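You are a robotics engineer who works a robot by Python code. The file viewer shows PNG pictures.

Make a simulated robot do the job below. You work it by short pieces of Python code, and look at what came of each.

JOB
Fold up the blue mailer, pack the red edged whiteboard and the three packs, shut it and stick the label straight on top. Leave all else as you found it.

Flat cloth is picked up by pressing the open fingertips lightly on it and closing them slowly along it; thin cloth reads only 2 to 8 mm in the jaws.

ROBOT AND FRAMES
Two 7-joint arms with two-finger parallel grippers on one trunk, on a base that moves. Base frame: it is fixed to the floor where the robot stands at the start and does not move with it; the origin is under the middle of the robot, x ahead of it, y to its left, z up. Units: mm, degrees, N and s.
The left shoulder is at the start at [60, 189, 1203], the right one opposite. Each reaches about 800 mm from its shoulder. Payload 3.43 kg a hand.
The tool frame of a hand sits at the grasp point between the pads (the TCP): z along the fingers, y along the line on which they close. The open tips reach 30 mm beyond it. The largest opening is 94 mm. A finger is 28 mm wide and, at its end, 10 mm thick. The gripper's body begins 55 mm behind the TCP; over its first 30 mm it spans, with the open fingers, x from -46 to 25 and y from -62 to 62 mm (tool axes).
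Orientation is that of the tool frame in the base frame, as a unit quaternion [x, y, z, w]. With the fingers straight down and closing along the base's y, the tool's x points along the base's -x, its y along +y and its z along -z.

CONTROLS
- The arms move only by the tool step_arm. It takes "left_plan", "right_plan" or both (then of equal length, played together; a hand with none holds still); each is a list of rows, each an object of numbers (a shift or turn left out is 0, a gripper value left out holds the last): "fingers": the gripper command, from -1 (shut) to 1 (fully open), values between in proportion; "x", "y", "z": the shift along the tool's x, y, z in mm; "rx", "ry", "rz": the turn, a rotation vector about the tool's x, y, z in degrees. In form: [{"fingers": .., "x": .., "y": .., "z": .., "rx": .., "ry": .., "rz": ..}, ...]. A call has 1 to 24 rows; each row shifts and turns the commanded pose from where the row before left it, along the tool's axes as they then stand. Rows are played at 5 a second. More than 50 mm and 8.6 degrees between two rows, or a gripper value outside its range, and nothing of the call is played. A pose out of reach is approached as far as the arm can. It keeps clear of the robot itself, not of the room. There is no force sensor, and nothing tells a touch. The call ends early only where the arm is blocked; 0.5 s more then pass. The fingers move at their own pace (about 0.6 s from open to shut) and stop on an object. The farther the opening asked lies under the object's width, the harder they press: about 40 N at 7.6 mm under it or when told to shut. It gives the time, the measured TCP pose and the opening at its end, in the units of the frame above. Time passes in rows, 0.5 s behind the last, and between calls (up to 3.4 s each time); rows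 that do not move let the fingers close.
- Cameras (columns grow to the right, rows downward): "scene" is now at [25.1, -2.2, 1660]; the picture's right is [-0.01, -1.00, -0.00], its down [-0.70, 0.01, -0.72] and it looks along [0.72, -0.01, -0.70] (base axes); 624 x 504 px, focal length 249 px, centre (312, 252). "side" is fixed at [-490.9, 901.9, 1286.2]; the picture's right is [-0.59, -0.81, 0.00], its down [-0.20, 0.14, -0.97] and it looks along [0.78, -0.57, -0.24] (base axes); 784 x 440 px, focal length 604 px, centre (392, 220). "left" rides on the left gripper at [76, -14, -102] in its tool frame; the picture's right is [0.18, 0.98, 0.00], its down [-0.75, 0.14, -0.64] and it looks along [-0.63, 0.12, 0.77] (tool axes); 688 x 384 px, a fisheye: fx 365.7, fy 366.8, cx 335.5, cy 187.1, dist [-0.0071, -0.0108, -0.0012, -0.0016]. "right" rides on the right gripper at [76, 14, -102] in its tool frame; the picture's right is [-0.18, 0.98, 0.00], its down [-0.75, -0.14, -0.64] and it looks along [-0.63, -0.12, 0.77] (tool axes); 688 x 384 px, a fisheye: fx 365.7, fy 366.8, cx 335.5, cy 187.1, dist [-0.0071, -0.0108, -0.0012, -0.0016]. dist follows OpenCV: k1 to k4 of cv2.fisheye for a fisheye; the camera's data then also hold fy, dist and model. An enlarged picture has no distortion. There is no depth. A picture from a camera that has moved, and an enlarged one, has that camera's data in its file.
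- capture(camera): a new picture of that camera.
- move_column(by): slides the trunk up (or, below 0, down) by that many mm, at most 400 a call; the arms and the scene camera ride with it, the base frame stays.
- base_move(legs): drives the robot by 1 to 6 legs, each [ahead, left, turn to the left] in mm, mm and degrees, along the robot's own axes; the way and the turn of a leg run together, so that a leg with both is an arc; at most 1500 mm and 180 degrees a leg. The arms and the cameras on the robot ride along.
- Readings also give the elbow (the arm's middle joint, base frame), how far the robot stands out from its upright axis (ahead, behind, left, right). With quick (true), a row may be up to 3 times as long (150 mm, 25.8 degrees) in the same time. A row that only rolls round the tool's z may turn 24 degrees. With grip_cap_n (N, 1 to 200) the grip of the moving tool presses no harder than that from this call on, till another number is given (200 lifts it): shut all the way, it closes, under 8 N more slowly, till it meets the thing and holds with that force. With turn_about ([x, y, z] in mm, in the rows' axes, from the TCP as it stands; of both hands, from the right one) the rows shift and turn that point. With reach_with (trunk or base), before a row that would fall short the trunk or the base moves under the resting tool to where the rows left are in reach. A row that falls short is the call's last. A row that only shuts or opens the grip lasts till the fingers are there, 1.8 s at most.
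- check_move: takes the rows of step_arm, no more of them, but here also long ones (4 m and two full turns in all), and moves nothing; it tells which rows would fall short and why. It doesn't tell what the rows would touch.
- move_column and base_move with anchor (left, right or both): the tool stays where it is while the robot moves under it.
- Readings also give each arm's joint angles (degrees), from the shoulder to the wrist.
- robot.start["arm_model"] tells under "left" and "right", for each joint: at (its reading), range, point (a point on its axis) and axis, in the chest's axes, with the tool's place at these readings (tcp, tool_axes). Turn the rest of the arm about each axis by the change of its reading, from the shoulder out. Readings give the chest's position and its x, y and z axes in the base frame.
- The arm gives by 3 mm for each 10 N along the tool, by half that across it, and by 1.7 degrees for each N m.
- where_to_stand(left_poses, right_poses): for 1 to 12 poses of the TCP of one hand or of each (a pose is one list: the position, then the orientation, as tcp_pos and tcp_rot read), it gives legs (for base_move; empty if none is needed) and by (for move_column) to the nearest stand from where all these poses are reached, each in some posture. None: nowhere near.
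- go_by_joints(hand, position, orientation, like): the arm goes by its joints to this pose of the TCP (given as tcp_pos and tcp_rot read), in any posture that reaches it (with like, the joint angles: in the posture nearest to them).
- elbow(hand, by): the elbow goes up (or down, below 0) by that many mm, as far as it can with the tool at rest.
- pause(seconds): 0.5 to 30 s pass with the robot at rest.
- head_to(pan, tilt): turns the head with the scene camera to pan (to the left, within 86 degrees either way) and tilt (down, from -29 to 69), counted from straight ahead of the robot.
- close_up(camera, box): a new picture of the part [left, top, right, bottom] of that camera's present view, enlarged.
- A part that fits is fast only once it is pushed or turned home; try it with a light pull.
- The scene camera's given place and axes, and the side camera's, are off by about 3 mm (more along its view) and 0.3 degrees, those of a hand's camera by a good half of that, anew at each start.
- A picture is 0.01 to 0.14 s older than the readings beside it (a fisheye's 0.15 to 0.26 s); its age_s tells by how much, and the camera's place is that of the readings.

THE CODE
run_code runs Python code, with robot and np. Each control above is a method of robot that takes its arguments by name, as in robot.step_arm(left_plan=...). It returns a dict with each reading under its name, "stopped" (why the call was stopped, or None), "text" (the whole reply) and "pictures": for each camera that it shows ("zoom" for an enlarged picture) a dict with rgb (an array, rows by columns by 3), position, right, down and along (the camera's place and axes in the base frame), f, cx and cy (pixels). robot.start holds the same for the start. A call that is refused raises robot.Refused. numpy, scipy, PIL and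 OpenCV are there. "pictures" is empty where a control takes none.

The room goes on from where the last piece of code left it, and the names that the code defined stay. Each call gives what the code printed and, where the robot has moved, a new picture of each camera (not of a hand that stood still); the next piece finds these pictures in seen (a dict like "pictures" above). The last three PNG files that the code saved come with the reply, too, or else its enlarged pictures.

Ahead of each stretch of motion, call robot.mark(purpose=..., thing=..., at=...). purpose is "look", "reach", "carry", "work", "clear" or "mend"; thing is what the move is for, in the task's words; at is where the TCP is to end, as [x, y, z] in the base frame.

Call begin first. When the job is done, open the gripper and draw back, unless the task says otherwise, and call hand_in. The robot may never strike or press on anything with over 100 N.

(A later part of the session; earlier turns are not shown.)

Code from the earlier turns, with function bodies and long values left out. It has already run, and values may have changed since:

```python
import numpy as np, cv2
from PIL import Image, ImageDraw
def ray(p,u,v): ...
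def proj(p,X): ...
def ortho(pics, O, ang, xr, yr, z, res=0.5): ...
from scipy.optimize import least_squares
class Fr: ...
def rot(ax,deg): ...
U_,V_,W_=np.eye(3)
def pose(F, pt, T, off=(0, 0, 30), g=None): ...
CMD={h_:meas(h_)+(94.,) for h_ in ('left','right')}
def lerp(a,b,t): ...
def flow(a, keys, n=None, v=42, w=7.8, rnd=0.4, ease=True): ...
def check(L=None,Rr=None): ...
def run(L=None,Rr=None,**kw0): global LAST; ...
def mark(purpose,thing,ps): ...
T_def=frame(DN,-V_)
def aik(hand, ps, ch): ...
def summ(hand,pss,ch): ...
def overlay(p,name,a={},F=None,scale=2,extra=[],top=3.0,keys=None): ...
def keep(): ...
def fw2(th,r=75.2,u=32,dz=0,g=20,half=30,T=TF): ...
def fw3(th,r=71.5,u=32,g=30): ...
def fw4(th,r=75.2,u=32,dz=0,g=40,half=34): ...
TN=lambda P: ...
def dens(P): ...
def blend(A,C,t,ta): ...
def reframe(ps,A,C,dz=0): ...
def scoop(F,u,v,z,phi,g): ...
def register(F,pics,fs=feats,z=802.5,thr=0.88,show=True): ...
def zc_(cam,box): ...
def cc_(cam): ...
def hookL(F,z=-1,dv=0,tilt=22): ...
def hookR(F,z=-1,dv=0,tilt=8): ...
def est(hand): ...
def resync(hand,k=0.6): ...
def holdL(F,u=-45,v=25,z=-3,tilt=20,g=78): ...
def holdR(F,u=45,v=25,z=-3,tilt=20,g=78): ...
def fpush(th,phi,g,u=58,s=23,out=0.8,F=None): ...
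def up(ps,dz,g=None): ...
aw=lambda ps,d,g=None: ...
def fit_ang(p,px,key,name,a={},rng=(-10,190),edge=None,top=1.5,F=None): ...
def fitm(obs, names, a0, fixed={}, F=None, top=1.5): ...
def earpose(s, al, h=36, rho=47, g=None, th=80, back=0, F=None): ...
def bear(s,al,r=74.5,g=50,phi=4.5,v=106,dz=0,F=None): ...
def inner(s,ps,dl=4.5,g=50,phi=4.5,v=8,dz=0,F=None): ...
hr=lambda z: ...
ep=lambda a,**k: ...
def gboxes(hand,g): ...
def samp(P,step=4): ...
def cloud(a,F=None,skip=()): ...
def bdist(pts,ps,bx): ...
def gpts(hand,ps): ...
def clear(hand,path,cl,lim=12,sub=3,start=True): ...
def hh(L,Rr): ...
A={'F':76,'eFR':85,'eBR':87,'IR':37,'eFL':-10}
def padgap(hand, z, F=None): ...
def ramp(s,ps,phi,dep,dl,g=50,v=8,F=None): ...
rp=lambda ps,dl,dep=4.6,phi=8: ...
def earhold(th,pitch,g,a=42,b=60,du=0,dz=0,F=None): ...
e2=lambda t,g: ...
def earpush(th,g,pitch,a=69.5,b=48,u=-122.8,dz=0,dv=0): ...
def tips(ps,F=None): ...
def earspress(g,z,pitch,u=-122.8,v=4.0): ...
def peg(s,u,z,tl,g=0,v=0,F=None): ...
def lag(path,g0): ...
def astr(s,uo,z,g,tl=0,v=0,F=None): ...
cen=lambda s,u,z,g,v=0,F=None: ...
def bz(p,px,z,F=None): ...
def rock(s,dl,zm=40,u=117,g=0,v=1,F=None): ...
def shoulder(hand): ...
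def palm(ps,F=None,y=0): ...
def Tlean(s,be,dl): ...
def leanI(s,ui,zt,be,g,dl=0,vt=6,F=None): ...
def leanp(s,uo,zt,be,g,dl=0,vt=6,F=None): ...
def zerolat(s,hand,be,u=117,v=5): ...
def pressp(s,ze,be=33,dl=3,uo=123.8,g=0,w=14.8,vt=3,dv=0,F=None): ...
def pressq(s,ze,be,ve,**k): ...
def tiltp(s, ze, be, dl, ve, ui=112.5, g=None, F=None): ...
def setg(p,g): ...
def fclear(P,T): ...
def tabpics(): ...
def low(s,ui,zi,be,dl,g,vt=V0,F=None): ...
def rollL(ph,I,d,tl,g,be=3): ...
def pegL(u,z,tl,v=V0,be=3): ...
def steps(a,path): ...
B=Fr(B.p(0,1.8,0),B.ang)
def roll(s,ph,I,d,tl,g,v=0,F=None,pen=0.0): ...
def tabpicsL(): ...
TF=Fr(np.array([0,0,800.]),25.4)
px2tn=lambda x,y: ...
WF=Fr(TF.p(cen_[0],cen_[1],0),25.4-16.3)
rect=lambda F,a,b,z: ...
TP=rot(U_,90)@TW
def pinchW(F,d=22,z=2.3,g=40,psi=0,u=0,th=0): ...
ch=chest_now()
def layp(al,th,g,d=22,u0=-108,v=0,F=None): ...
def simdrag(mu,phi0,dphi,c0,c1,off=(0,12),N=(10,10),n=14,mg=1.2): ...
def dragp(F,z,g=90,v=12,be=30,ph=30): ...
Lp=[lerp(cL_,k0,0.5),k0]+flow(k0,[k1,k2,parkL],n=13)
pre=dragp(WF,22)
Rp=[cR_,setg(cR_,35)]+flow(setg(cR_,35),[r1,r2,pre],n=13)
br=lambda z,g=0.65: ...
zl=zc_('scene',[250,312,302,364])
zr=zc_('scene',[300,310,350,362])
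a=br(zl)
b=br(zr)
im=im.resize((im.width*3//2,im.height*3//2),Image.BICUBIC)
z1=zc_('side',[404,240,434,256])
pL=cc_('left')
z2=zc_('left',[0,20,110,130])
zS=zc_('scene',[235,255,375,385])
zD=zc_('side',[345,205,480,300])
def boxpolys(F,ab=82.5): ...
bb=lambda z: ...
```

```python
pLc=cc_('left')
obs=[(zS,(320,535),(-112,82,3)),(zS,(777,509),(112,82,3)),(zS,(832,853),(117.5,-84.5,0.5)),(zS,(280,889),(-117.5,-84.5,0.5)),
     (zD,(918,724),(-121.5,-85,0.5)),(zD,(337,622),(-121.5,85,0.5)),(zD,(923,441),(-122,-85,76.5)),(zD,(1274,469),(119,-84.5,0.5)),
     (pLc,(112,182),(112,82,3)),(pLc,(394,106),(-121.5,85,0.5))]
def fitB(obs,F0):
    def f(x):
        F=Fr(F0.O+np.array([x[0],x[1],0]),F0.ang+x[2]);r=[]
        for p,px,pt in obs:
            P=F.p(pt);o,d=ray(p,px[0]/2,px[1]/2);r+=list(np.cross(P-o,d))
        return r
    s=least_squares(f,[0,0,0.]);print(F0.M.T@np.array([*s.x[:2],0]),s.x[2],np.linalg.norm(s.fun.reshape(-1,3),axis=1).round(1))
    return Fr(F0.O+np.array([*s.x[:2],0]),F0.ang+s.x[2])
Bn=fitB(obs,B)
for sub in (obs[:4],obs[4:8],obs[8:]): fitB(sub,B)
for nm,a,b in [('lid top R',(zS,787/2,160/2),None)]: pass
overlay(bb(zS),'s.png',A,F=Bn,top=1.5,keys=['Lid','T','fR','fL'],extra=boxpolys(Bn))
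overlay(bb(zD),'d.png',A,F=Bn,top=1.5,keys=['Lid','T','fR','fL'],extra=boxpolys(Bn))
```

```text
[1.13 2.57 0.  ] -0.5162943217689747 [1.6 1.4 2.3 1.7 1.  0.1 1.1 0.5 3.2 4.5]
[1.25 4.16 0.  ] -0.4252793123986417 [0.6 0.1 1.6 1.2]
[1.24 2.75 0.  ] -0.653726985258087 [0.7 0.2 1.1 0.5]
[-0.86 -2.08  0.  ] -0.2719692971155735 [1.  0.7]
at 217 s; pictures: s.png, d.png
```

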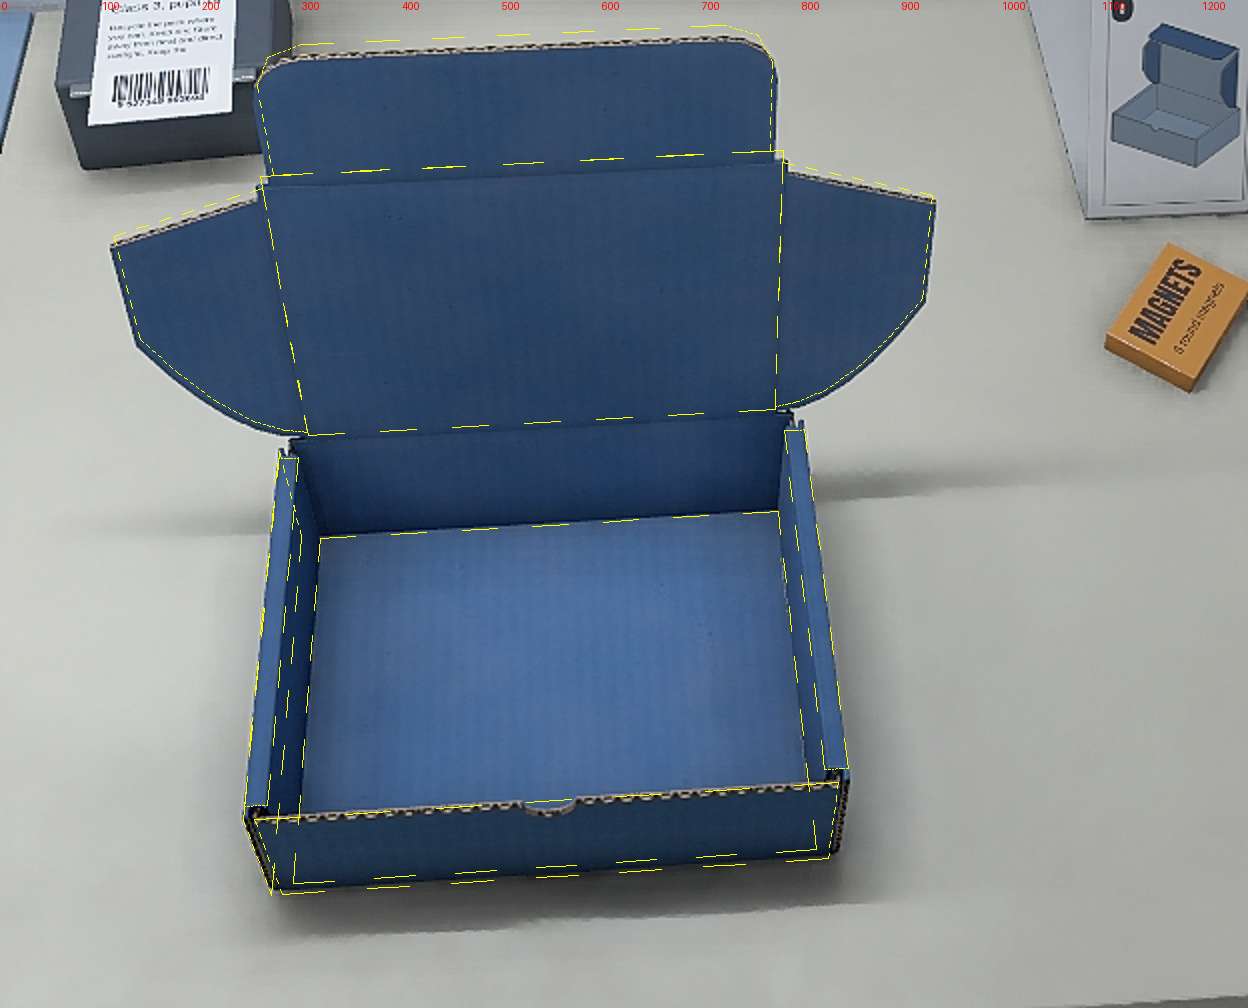

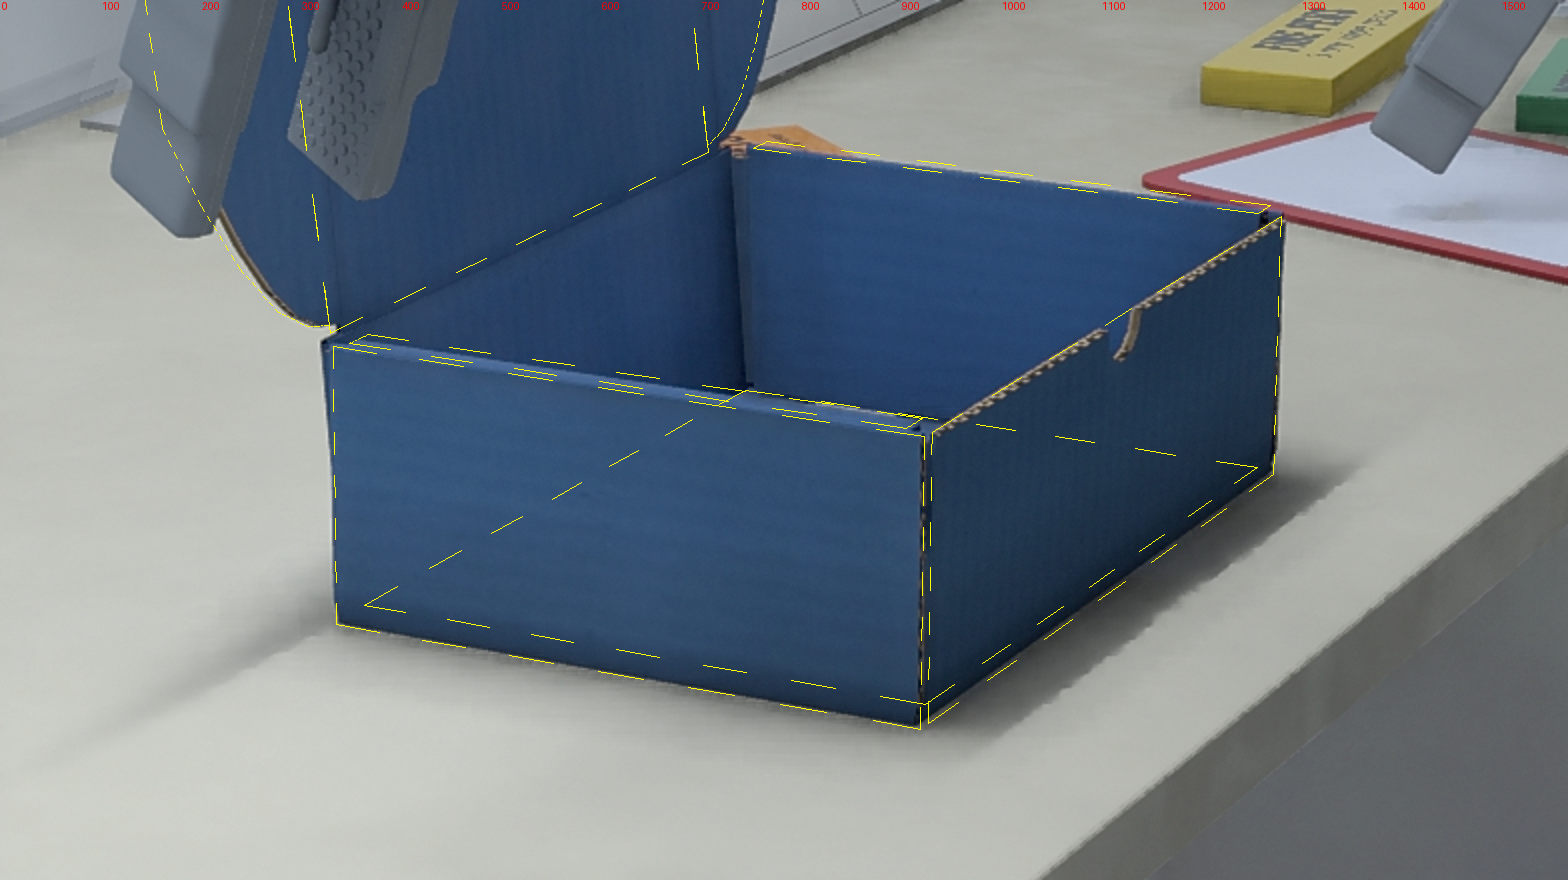

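```python
B=Bn;A['B']=84
Tq=Tlean(1,30,12)
tq=pose(B,(112,0,77.5),Tq,off=(13,0,30),g=0)
pq=up(tq,22)
mid=pose(B,(-60,0,135),Tlean(1,27,15),off=(13,0,30),g=10)
dirp=lambda F,ps=tq:(ps[0]+0.15*F*(np.array([0,0,-1.])-ps[1][2,2]*ps[1][:,2]),ps[1],0)
Lp=flow(CMD['left'],[mid,pq],n=11)+[up(tq,8),up(tq,0),dirp(15),dirp(32),dirp(46)]+[dirp(46)]*3
print(steps(CMD['left'],Lp));cl=cloud(A);clear('left',Lp[:12],cl);t_=check(Lp,None);summ('left',[mid,pq],ch)
if 'every row is in reach' in t_:
    mark('work','right wall of the blue mailer: press its tabs home',tq)
    run(Lp,None)
    z1=zc_('side',[404,240,434,256]); br(z1).resize((1176,660),Image.BICUBIC).save('d.png')
    z2=zc_('left',[250,40,450,200]); br(z2).save('l.png')
```

```text
[(22, 2.5), (40, 4.6), (40, 4.6), (40, 4.6), (40, 4.2), (40, 3.0), (40, 1.7), (40, 0.9), (40, 1.0), (40, 1.0), (18, 0.4), (14, 0.0), (8, 0.0), (4, 0.0), (5, 0.0), (4, 0.0), (0, 0.0), (0, 0.0), (0, 0.0)]
left near: {('tip+', 'IR'): (6.8, 11), ('tip-', 'IR'): (6.8, 11), ('tip+', 'SR'): (10.2, 11), ('tip-', 'SR'): (8.1, 11)}
CHECK: every row is in reach
  left (19, array([ -5., -16.,  94.,  71.,  73.,  10., -58.]), array([ -5.,  38.,   8., 130., -21., -27.,  34.]))
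  left (17, array([-36.,   6.,  91.,  47., -62.,  12., 101.]), array([-36.,  45.,  15., 108.,  30., -21.,  12.]))
left tip(box) [112.7   10.46  83.6 ] err [ 0.75 -3.81 11.48] rot err [ 0.21 -0.56  0.02] grip 0.1 q [-36.3, 40.7, 30.8, 97.1, 27.7, -22.0, 14.2]
right tip(box) [442.61 -14.7   27.78] err [ 0.43 -4.22  0.12] rot err [ 0.48 -0.1  -0.05] grip 89.5 q [39.2, 66.0, 1.4, 106.8, -64.3, -27.5, 9.5]
t 221.0 chest [261.5, -236.8, 1202.1]
at 221 s; pictures: scene, left, side, d.png, l.png
```

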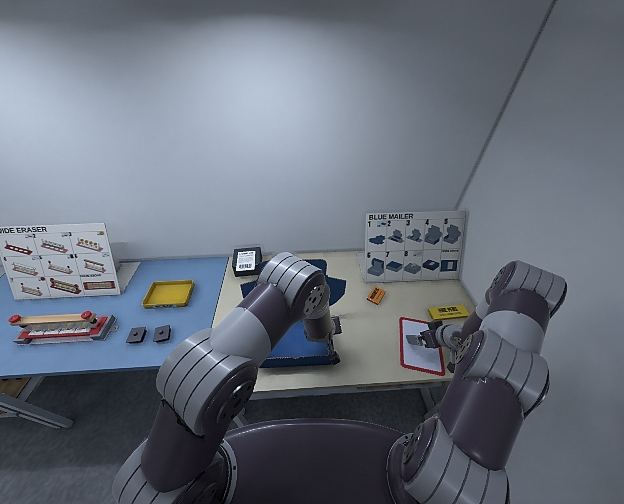

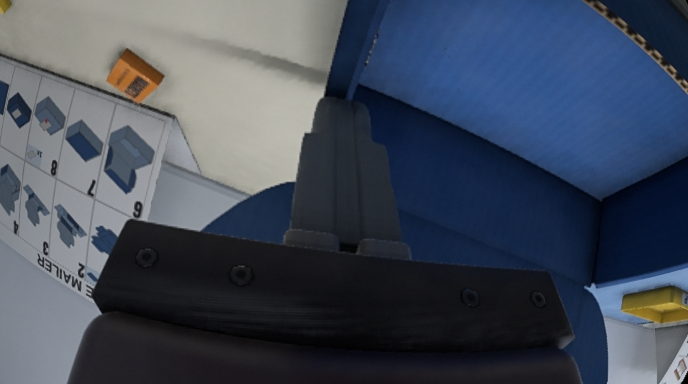

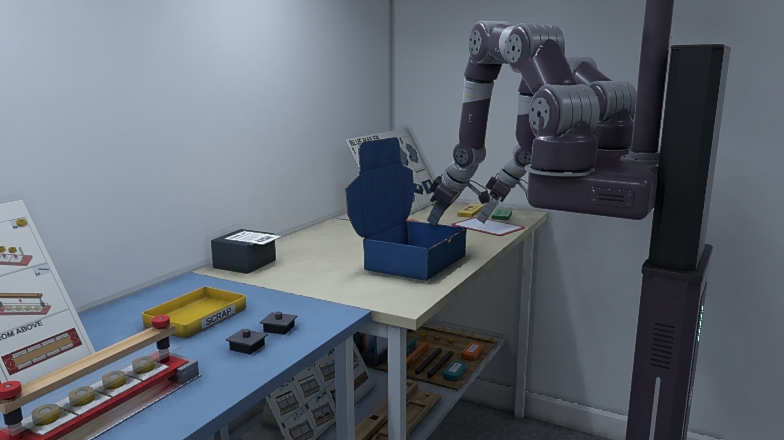

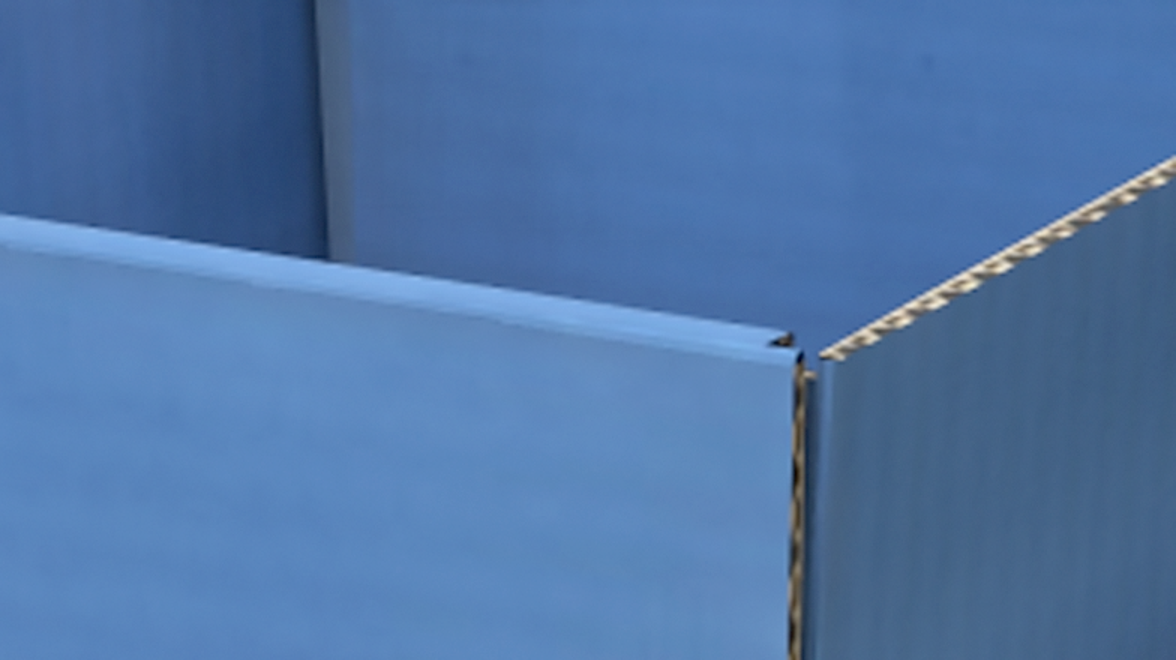

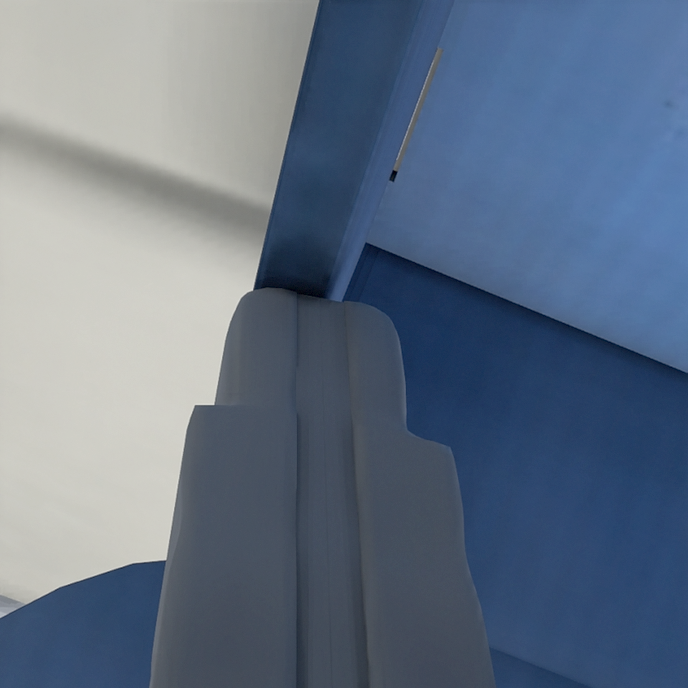

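```python
z2=zc_('left',[350,25,395,75]); br(z2,0.6).save('l.png')
z1=zc_('side',[440,215,480,275]); br(z1).save('d.png')
z3=zc_('scene',[310,335,345,370]); br(z3).save('s.png')
```

```text
at 221 s; pictures: l.png, d.png, s.png
```

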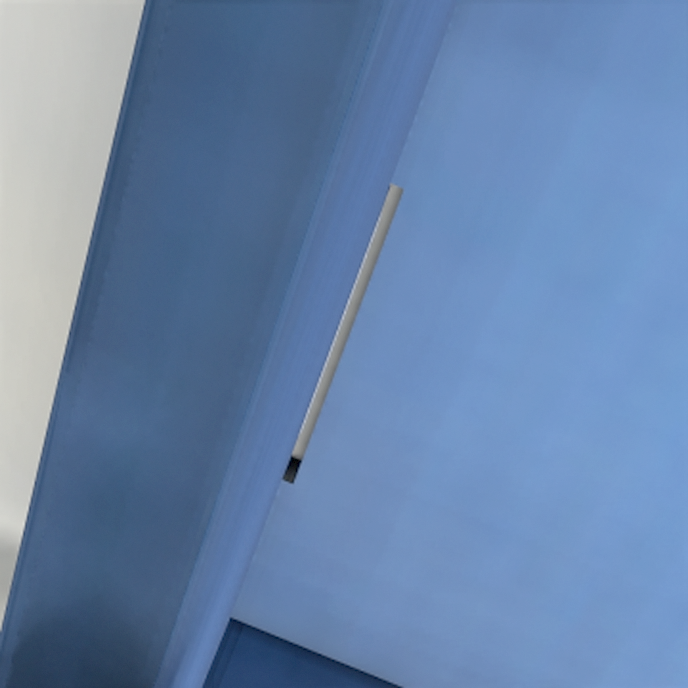

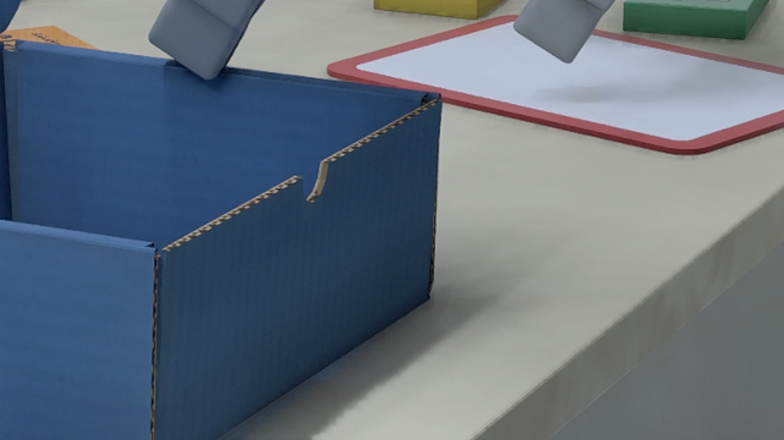

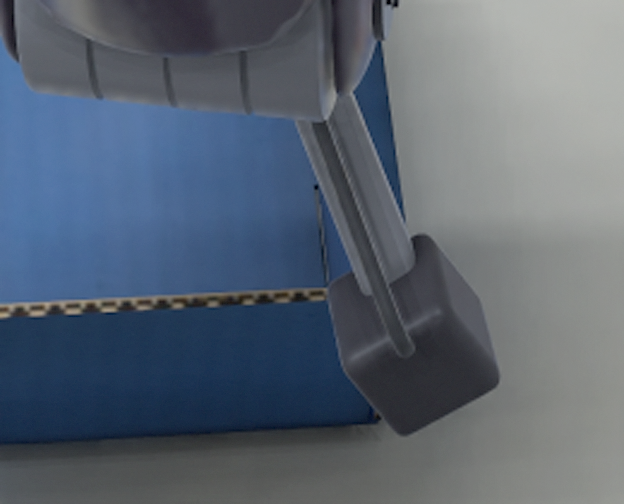

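```python
hold=aw(dirp(48),(-2.5,0,0))
W0=WF;W1=Fr(TF.p(742,486,0),25.4+7)
def Wl(s): return Fr(W0.O+s*(W1.O-W0.O),W0.ang+s*(W1.ang-W0.ang))
ss=[0.06,0.2,0.37,0.55,0.72,0.87,0.97,1.0]
Rp=[dragp(W0,10),dragp(W0,2),dragp(W0,-2.5),dragp(W0,-2.5)]+[dragp(Wl(s),-2.5) for s in ss]
Lp=[lerp(CMD['left'],hold,t) for t in (0.33,0.66,1)]+[hold]*(len(Rp)-3)
print(steps(CMD['right'],Rp));t_=check(Lp,Rp)
if 'every row is in reach' in t_:
    mark('work','red edged whiteboard: slide it over the table edge',Rp[-1])
    run(Lp,Rp)
    z1=zc_('side',[404,240,434,256]); br(z1).resize((1176,660),Image.BICUBIC).save('d.png')
    zw=zc_('side',[455,200,555,255]);overlay(zw,'w.png',{},keys=[],extra=[rect(W1,71.4,99,3)])
```

```text
[(11, 0.3), (8, 0.0), (4, 0.0), (0, 0.0), (4, 1.4), (9, 3.3), (11, 4.0), (12, 4.2), (12, 4.0), (10, 3.5), (7, 2.3), (2, 0.7)]
CHECK: every row is in reach
left tip(box) [110.88  10.23  83.3 ] err [ 1.33 -4.16 11.7 ] rot err [ 0.19 -0.67 -0.01] grip 0.1 q [-36.1, 40.6, 31.1, 97.1, 27.0, -22.1, 14.7]
right tip(box) [436.9  -81.81   9.77] err [ 0.99 -2.12  5.62] rot err [ 0.49  0.33 -0.23] grip 89.4 q [48.9, 69.6, 0.4, 105.6, -96.1, -30.7, 8.4]
t 223.8 chest [261.5, -236.3, 1201.2]
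at 224 s; pictures: scene, right, side, d.png, w.png
```

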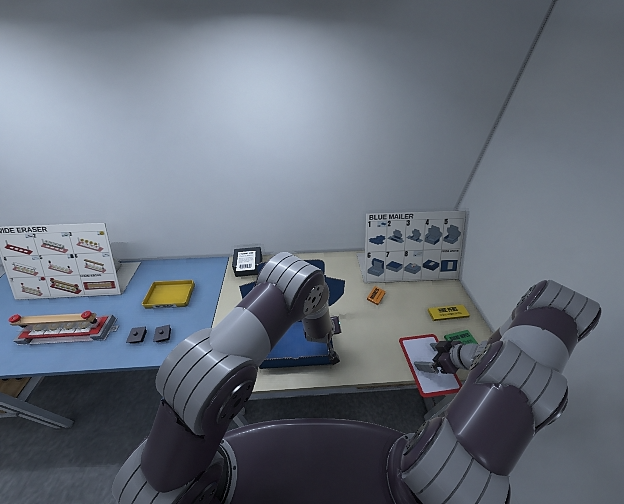

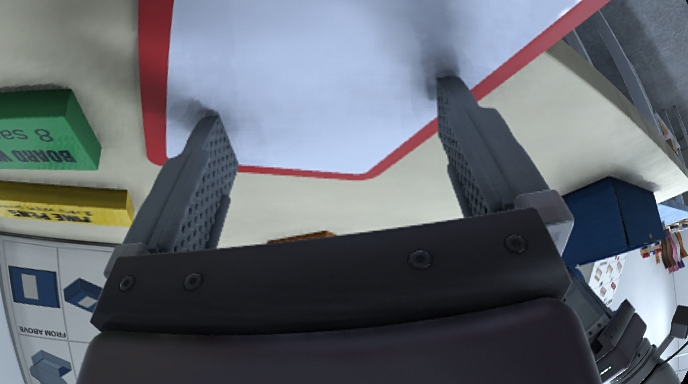

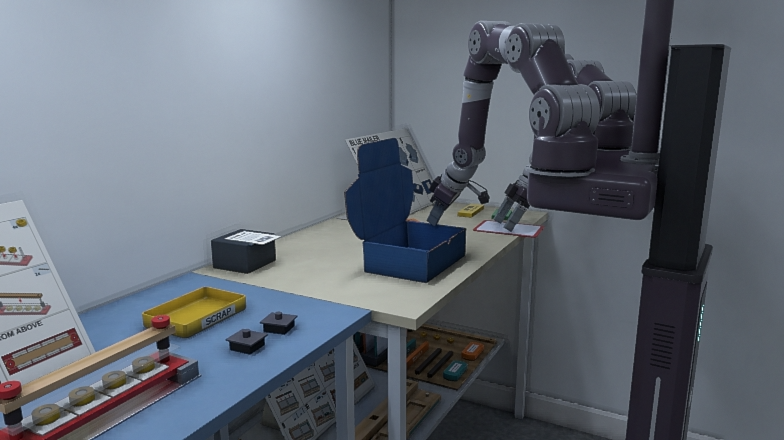

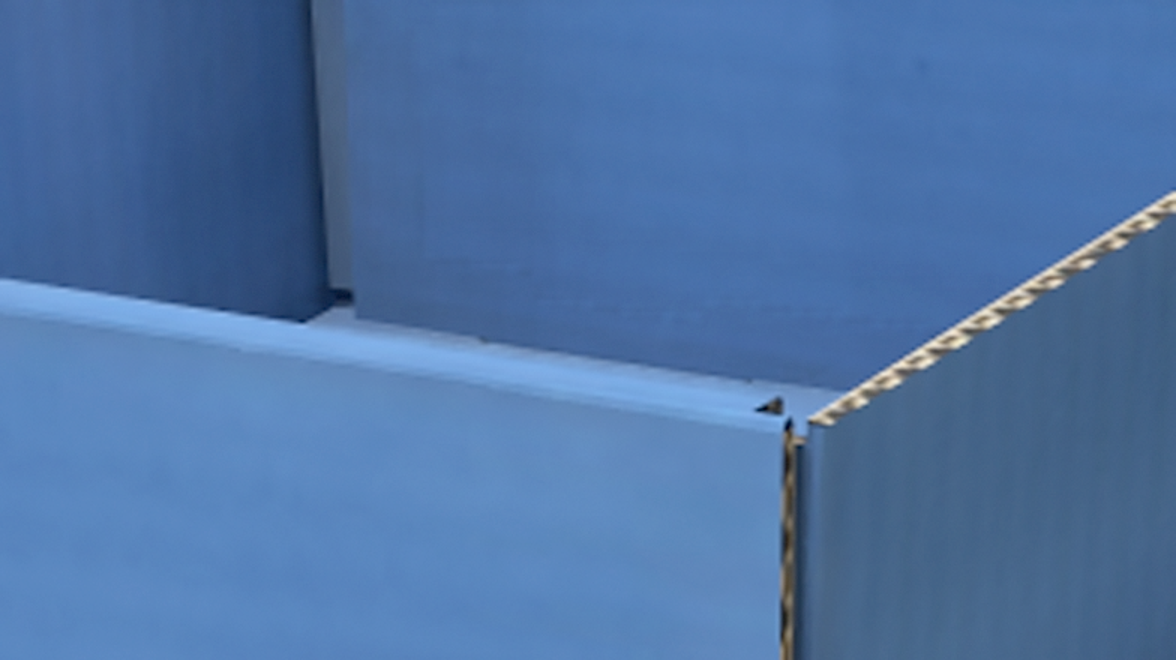

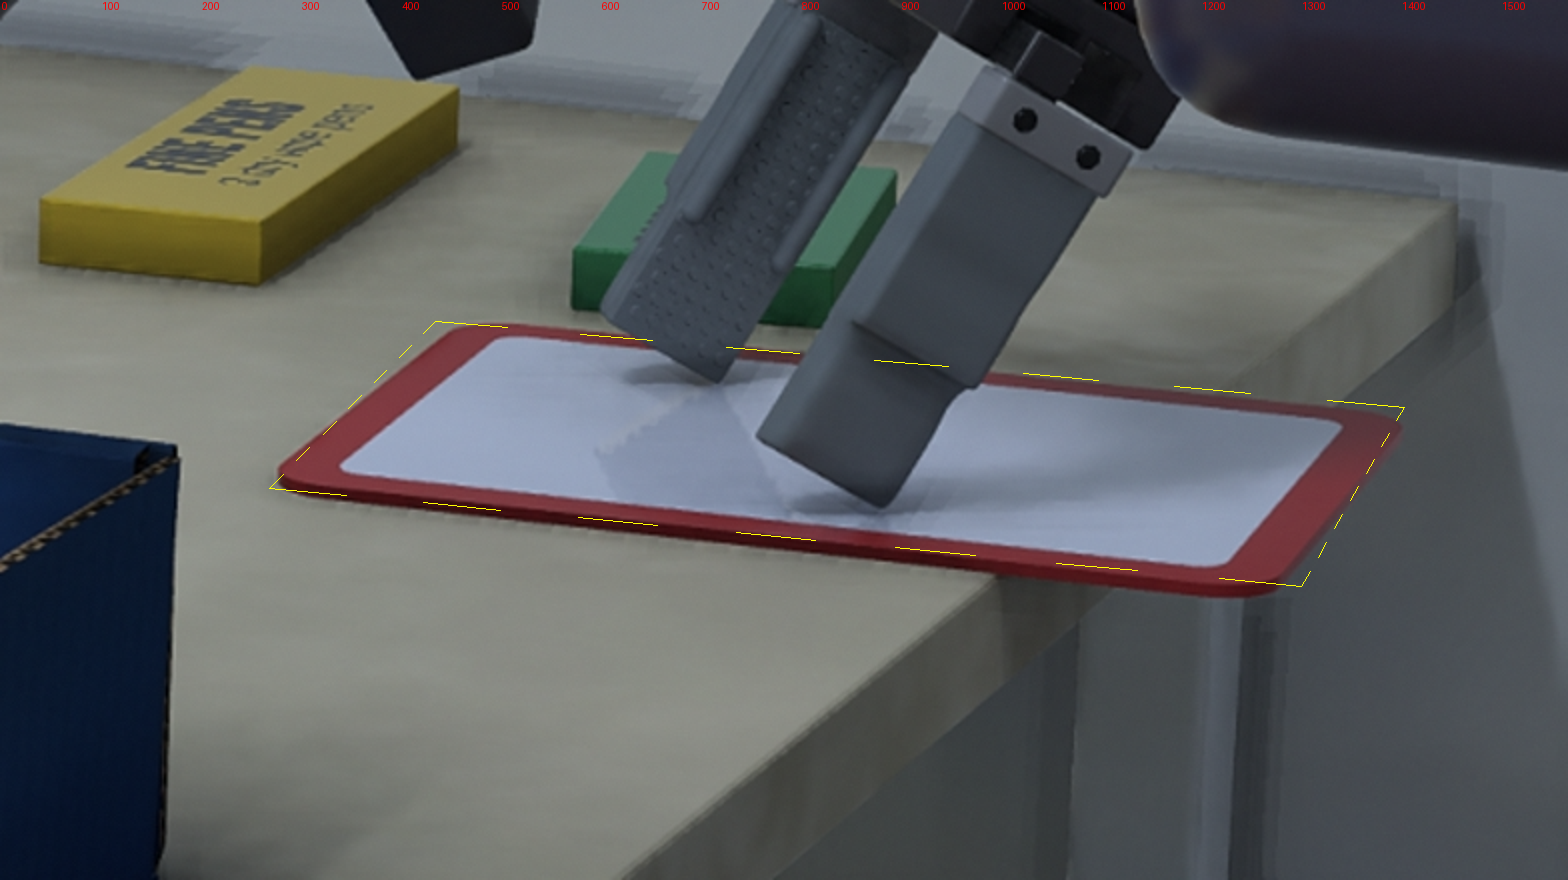

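```python
zc2=zc_('scene',[390,325,470,405]);pRc=cc_('right')
ims=[ortho([p],W1.O,W1.ang,(-100,100),(-120,120),803,0.33) for p in (zw,zc2,pRc)]
im=Image.new('RGB',(sum(i.width for i in ims),ims[0].height));x=0
for i in ims: im.paste(i,(x,0));x+=i.width
im.save('a.png');print(ims[0].size)
```

```text
(607, 728)
at 224 s; pictures: a.png
```

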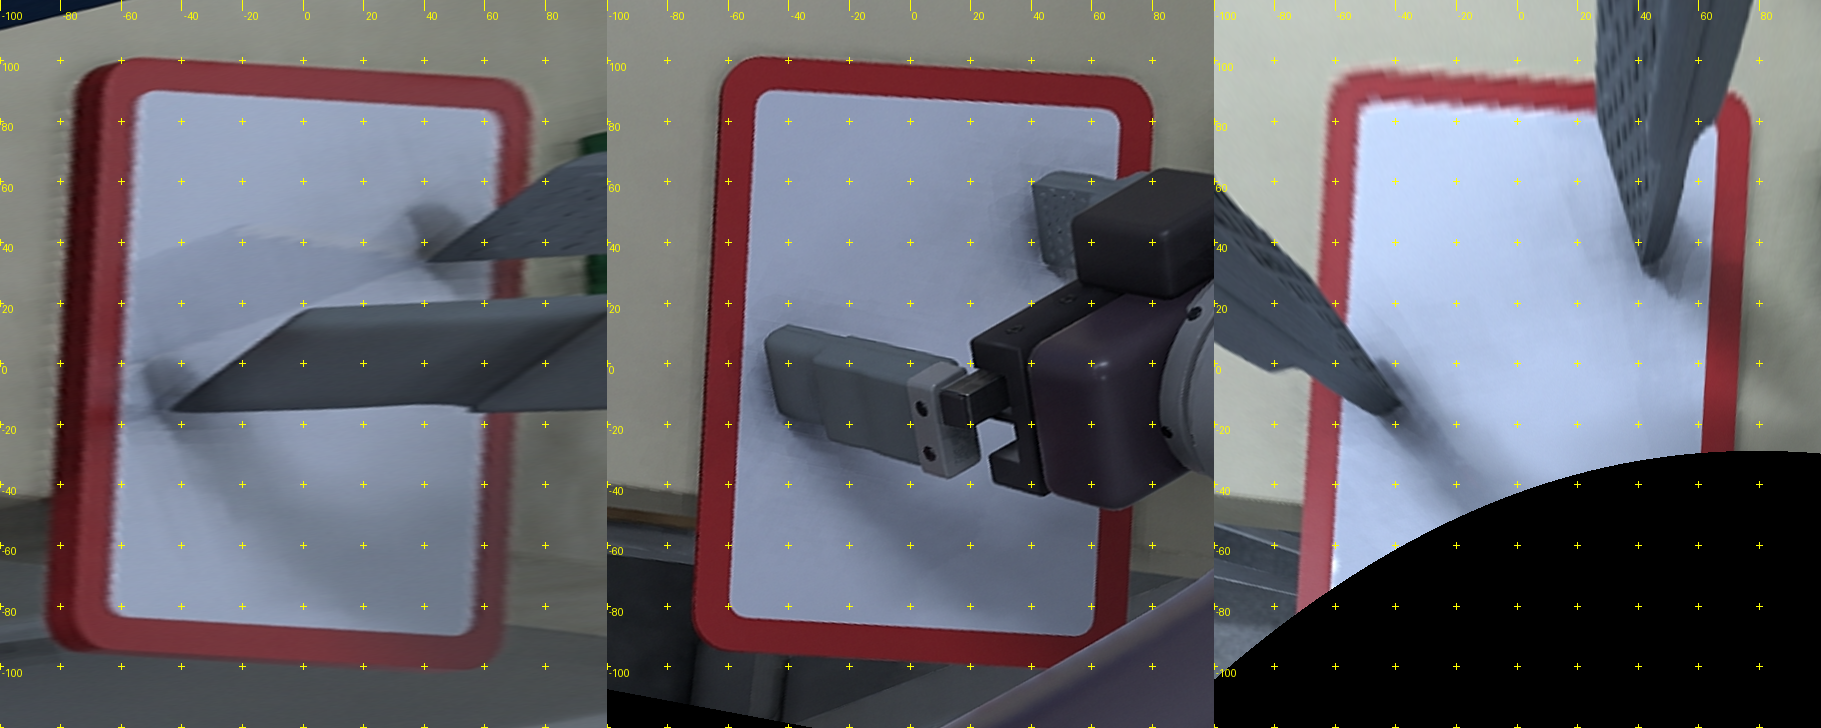

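```python
W2=Fr(W1.p(2.5,-0.5,0),W1.ang-3.0);WL,WW=195,141
def pinchW(F,d=22,z=2.0,g=34,psi=0,u=0,th=0): return pose(F,(u,-WL/2+d,z),rot(W_,psi)@rot(U_,-th)@TP,off=(0,0,30),g=g)
def grid(F,us,vs,z,st=8): return F.p(np.array([(a,b,z) for a in np.arange(us[0],us[1]+.1,st) for b in np.arange(vs[0],vs[1]+.1,st)],float))
TAB=np.vstack([grid(TF,(-20,1010),(435,1030),-1.5,10),grid(TF,(-20,1010),(436,437),-15,8),grid(TF,(-20,1010),(436,437),-30,8)])
c0=CMD['right'];a=(c0[0]+W2.d((0,-8,28)),c0[1],85)
prep=pinchW(W2,-20)
b=lerp(a,prep,0.5);b=(b[0]+W2.d((0,-12,30)),b[1],60)
c=lerp(a,prep,0.9);c=(prep[0]+W2.d((0,-8,12)),c[1],40)
Rp=[up(c0,6)]+flow(up(c0,6),[a,b,c,prep],v=40,w=8.3)
print(steps(c0,Rp));clear('right',Rp,{'tab':TAB,'wb':grid(W2,(-70,70),(-97,97),1.5,5)},lim=25,start=False)
h0=CMD['left'];lifted=up(tq,25)
parkL=pose(B,(-290,10,170),rot(W_,-20)@rot(U_,22)@T_def,g=40)
nb=len(Rp)
Lp=[h0]*(nb-14)+[lerp(h0,tq,0.5),tq]+flow(tq,[up(tq,35),mid,parkL],n=12)
print(len(Lp),nb,steps(h0,Lp));clear('left',Lp[-11:],cloud(A),start=False)
t_=check(Lp,Rp+[pinchW(W2)]);summ('right',[a,b,c,prep],ch)
```

```text
[(6, 0.0), (21, 0.4), (12, 7.8), (11, 7.9), (11, 7.9), (11, 7.9), (11, 7.9), (11, 7.9), (11, 7.9), (12, 7.9), (12, 7.9), (13, 7.9), (14, 7.9), (14, 7.9), (14, 7.9), (11, 7.9), (8, 7.9), (4, 3.5)]
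right near: {('tip+', 'tab'): (10.0, 0), ('tip-', 'tab'): (9.9, 0), ('tip+', 'wb'): (7.0, 0), ('tip-', 'wb'): (-3.8, 11), ('fin-', 'wb'): (7.7, 9)}
18 18 [(0, 0.0), (0, 0.0), (0, 0.0), (0, 0.0), (6, 0.0), (6, 0.0), (22, 0.0), (35, 0.7), (39, 1.0), (39, 0.9), (39, 1.0), (39, 2.0), (39, 3.2), (39, 4.4), (39, 4.5), (39, 4.5), (39, 4.5), (18, 2.0)]
left near: {}
CHECK: every row is in reach
  right (18, array([  49.,   23.,   92.,   33.,   48.,   42., -128.]), array([  49.,   63.,    4.,  107., -100.,  -30.,   12.]))
  right NONE
  right NONE
  right (14, array([  98.,   82.,   82.,    4., -105.,  -93.,  102.]), array([  98.,  103.,    9.,   82., -105.,  -86.,   76.]))
at 224 s; pictures: scene, side
```

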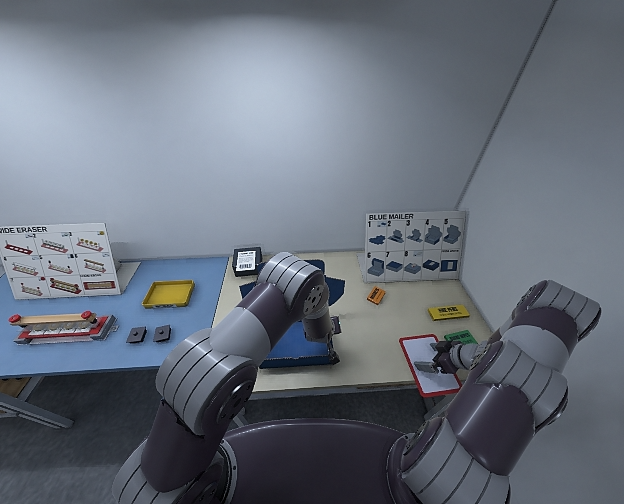

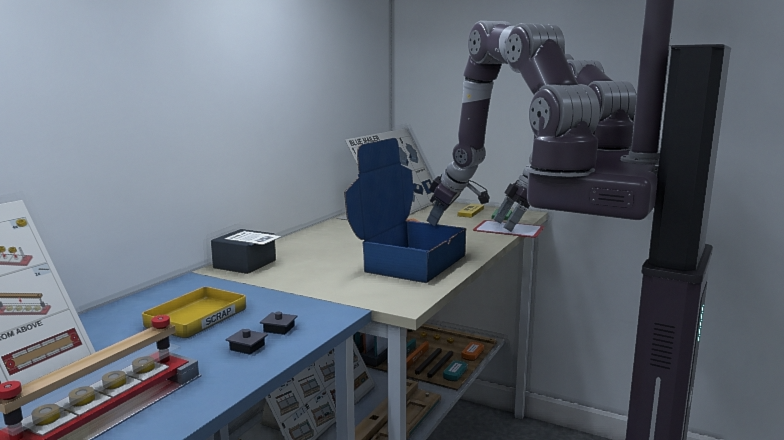

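```python
b=lerp(a,prep,0.5);b=(b[0]+W2.d((0,-35,36)),b[1],52)
c=lerp(a,prep,0.85);c=(prep[0]+W2.d((0,-14,24)),c[1],38)
Rp=[up(c0,6)]+flow(up(c0,6),[a,b,c,prep],v=40,w=8.3)
print(steps(c0,Rp));clear('right',Rp,{'tab':TAB,'wb':grid(W2,(-70,70),(-97,97),1.5,5)},lim=25,start=False)
for p in Rp[::3]:
    s=aik('right',p,ch);s=s[s[:,5]<0];print(len(s),s[0].round(0),s[-1].round(0))
nb=len(Rp);Lp=[h0]*(nb-14)+[lerp(h0,tq,0.5),tq]+flow(tq,[up(tq,35),mid,parkL],n=12)
t_=check(Lp,Rp)
```

```text
[(6, 0.0), (21, 0.4), (15, 7.8), (14, 7.9), (14, 7.9), (14, 7.9), (14, 7.9), (14, 7.9), (13, 7.9), (12, 7.9), (12, 7.9), (12, 7.9), (12, 7.9), (12, 7.9), (11, 7.9), (10, 7.9), (12, 7.9), (5, 3.5)]
right near: {('tip+', 'tab'): (10.0, 0), ('tip-', 'tab'): (9.9, 0), ('tip+', 'wb'): (7.0, 0), ('tip-', 'wb'): (6.9, 0), ('fin-', 'wb'): (23.8, 8)}
14 [  48.   30.   92.   26. -132.  -42.   52.] [ 48.  65.   8. 100. -99. -30.  12.]
14 [  58.   27.   92.   31. -128.  -53.   53.] [  58.   65.    6.  105. -106.  -40.   21.]
15 [  70.   35.   90.   29. -125.  -66.   59.] [  70.   86.  -23.  117. -111.  -54.   32.]
16 [  81.   45.   92.   19. -123.  -79.   70.] [  81.   91.  -17.  111. -115.  -66.   44.]
15 [  91.   62.   91.    5. -119.  -89.   84.] [  91.   85.   15.   87. -116.  -76.   58.]
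16 [  98.   76.   85.    3. -112.  -93.   96.] [  98.  113.  -21.  100. -111.  -83.   70.]
CHECK: every row is in reach
at 224 s; pictures: scene, side
```

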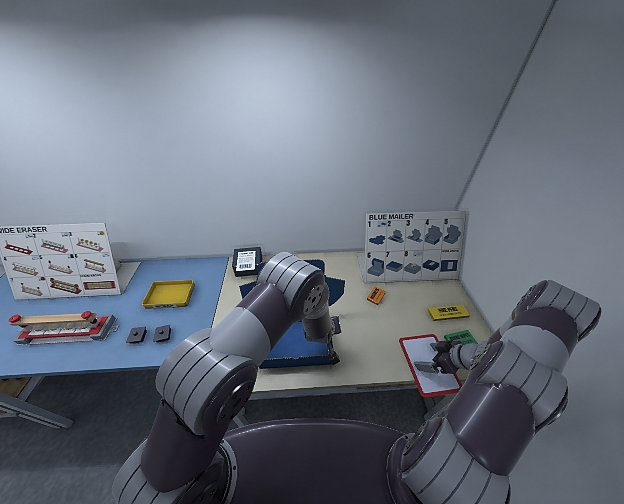

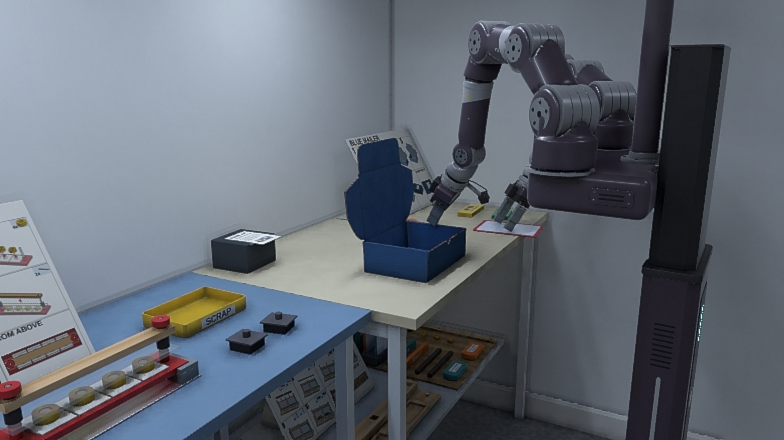

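```python
mark('reach','red edged whiteboard',pinchW(W2))
run(Lp,Rp)
resync('right')
z1=zc_('side',[404,240,434,256]); br(z1).resize((1176,660),Image.BICUBIC).save('d.png')
pRc=cc_('right');overlay(pRc,'r.png',{},keys=[],extra=[rect(W2,WW/2,WL/2,3)])
z2=zc_('left',[0,20,110,130]); br(z2).save('l.png')
```

```text
left tip(box) [-290.      8.27  169.57] err [ 0.03 -1.7  -0.42] rot err [-0.09 -0.    0.15] grip 39.7 q [31.6, 36.8, 1.8, 122.1, -105.1, -16.7, 59.8]
right tip(box) [ 455.36 -218.8     1.52] err [ 0.41 -0.53 -0.5 ] rot err [ 0.05 -0.07 -0.15] grip 34.6 q [99.0, 106.1, 3.5, 84.8, -105.6, -86.2, 75.9]
t 229.0 chest [266.2, -235.1, 1201.8]
right read-cmd [ 0.41 -0.53 -0.5 ] cam-cmd [ 0.73 -0.96 -1.63]
at 229 s; pictures: scene, right, left, side, d.png, r.png, l.png
```

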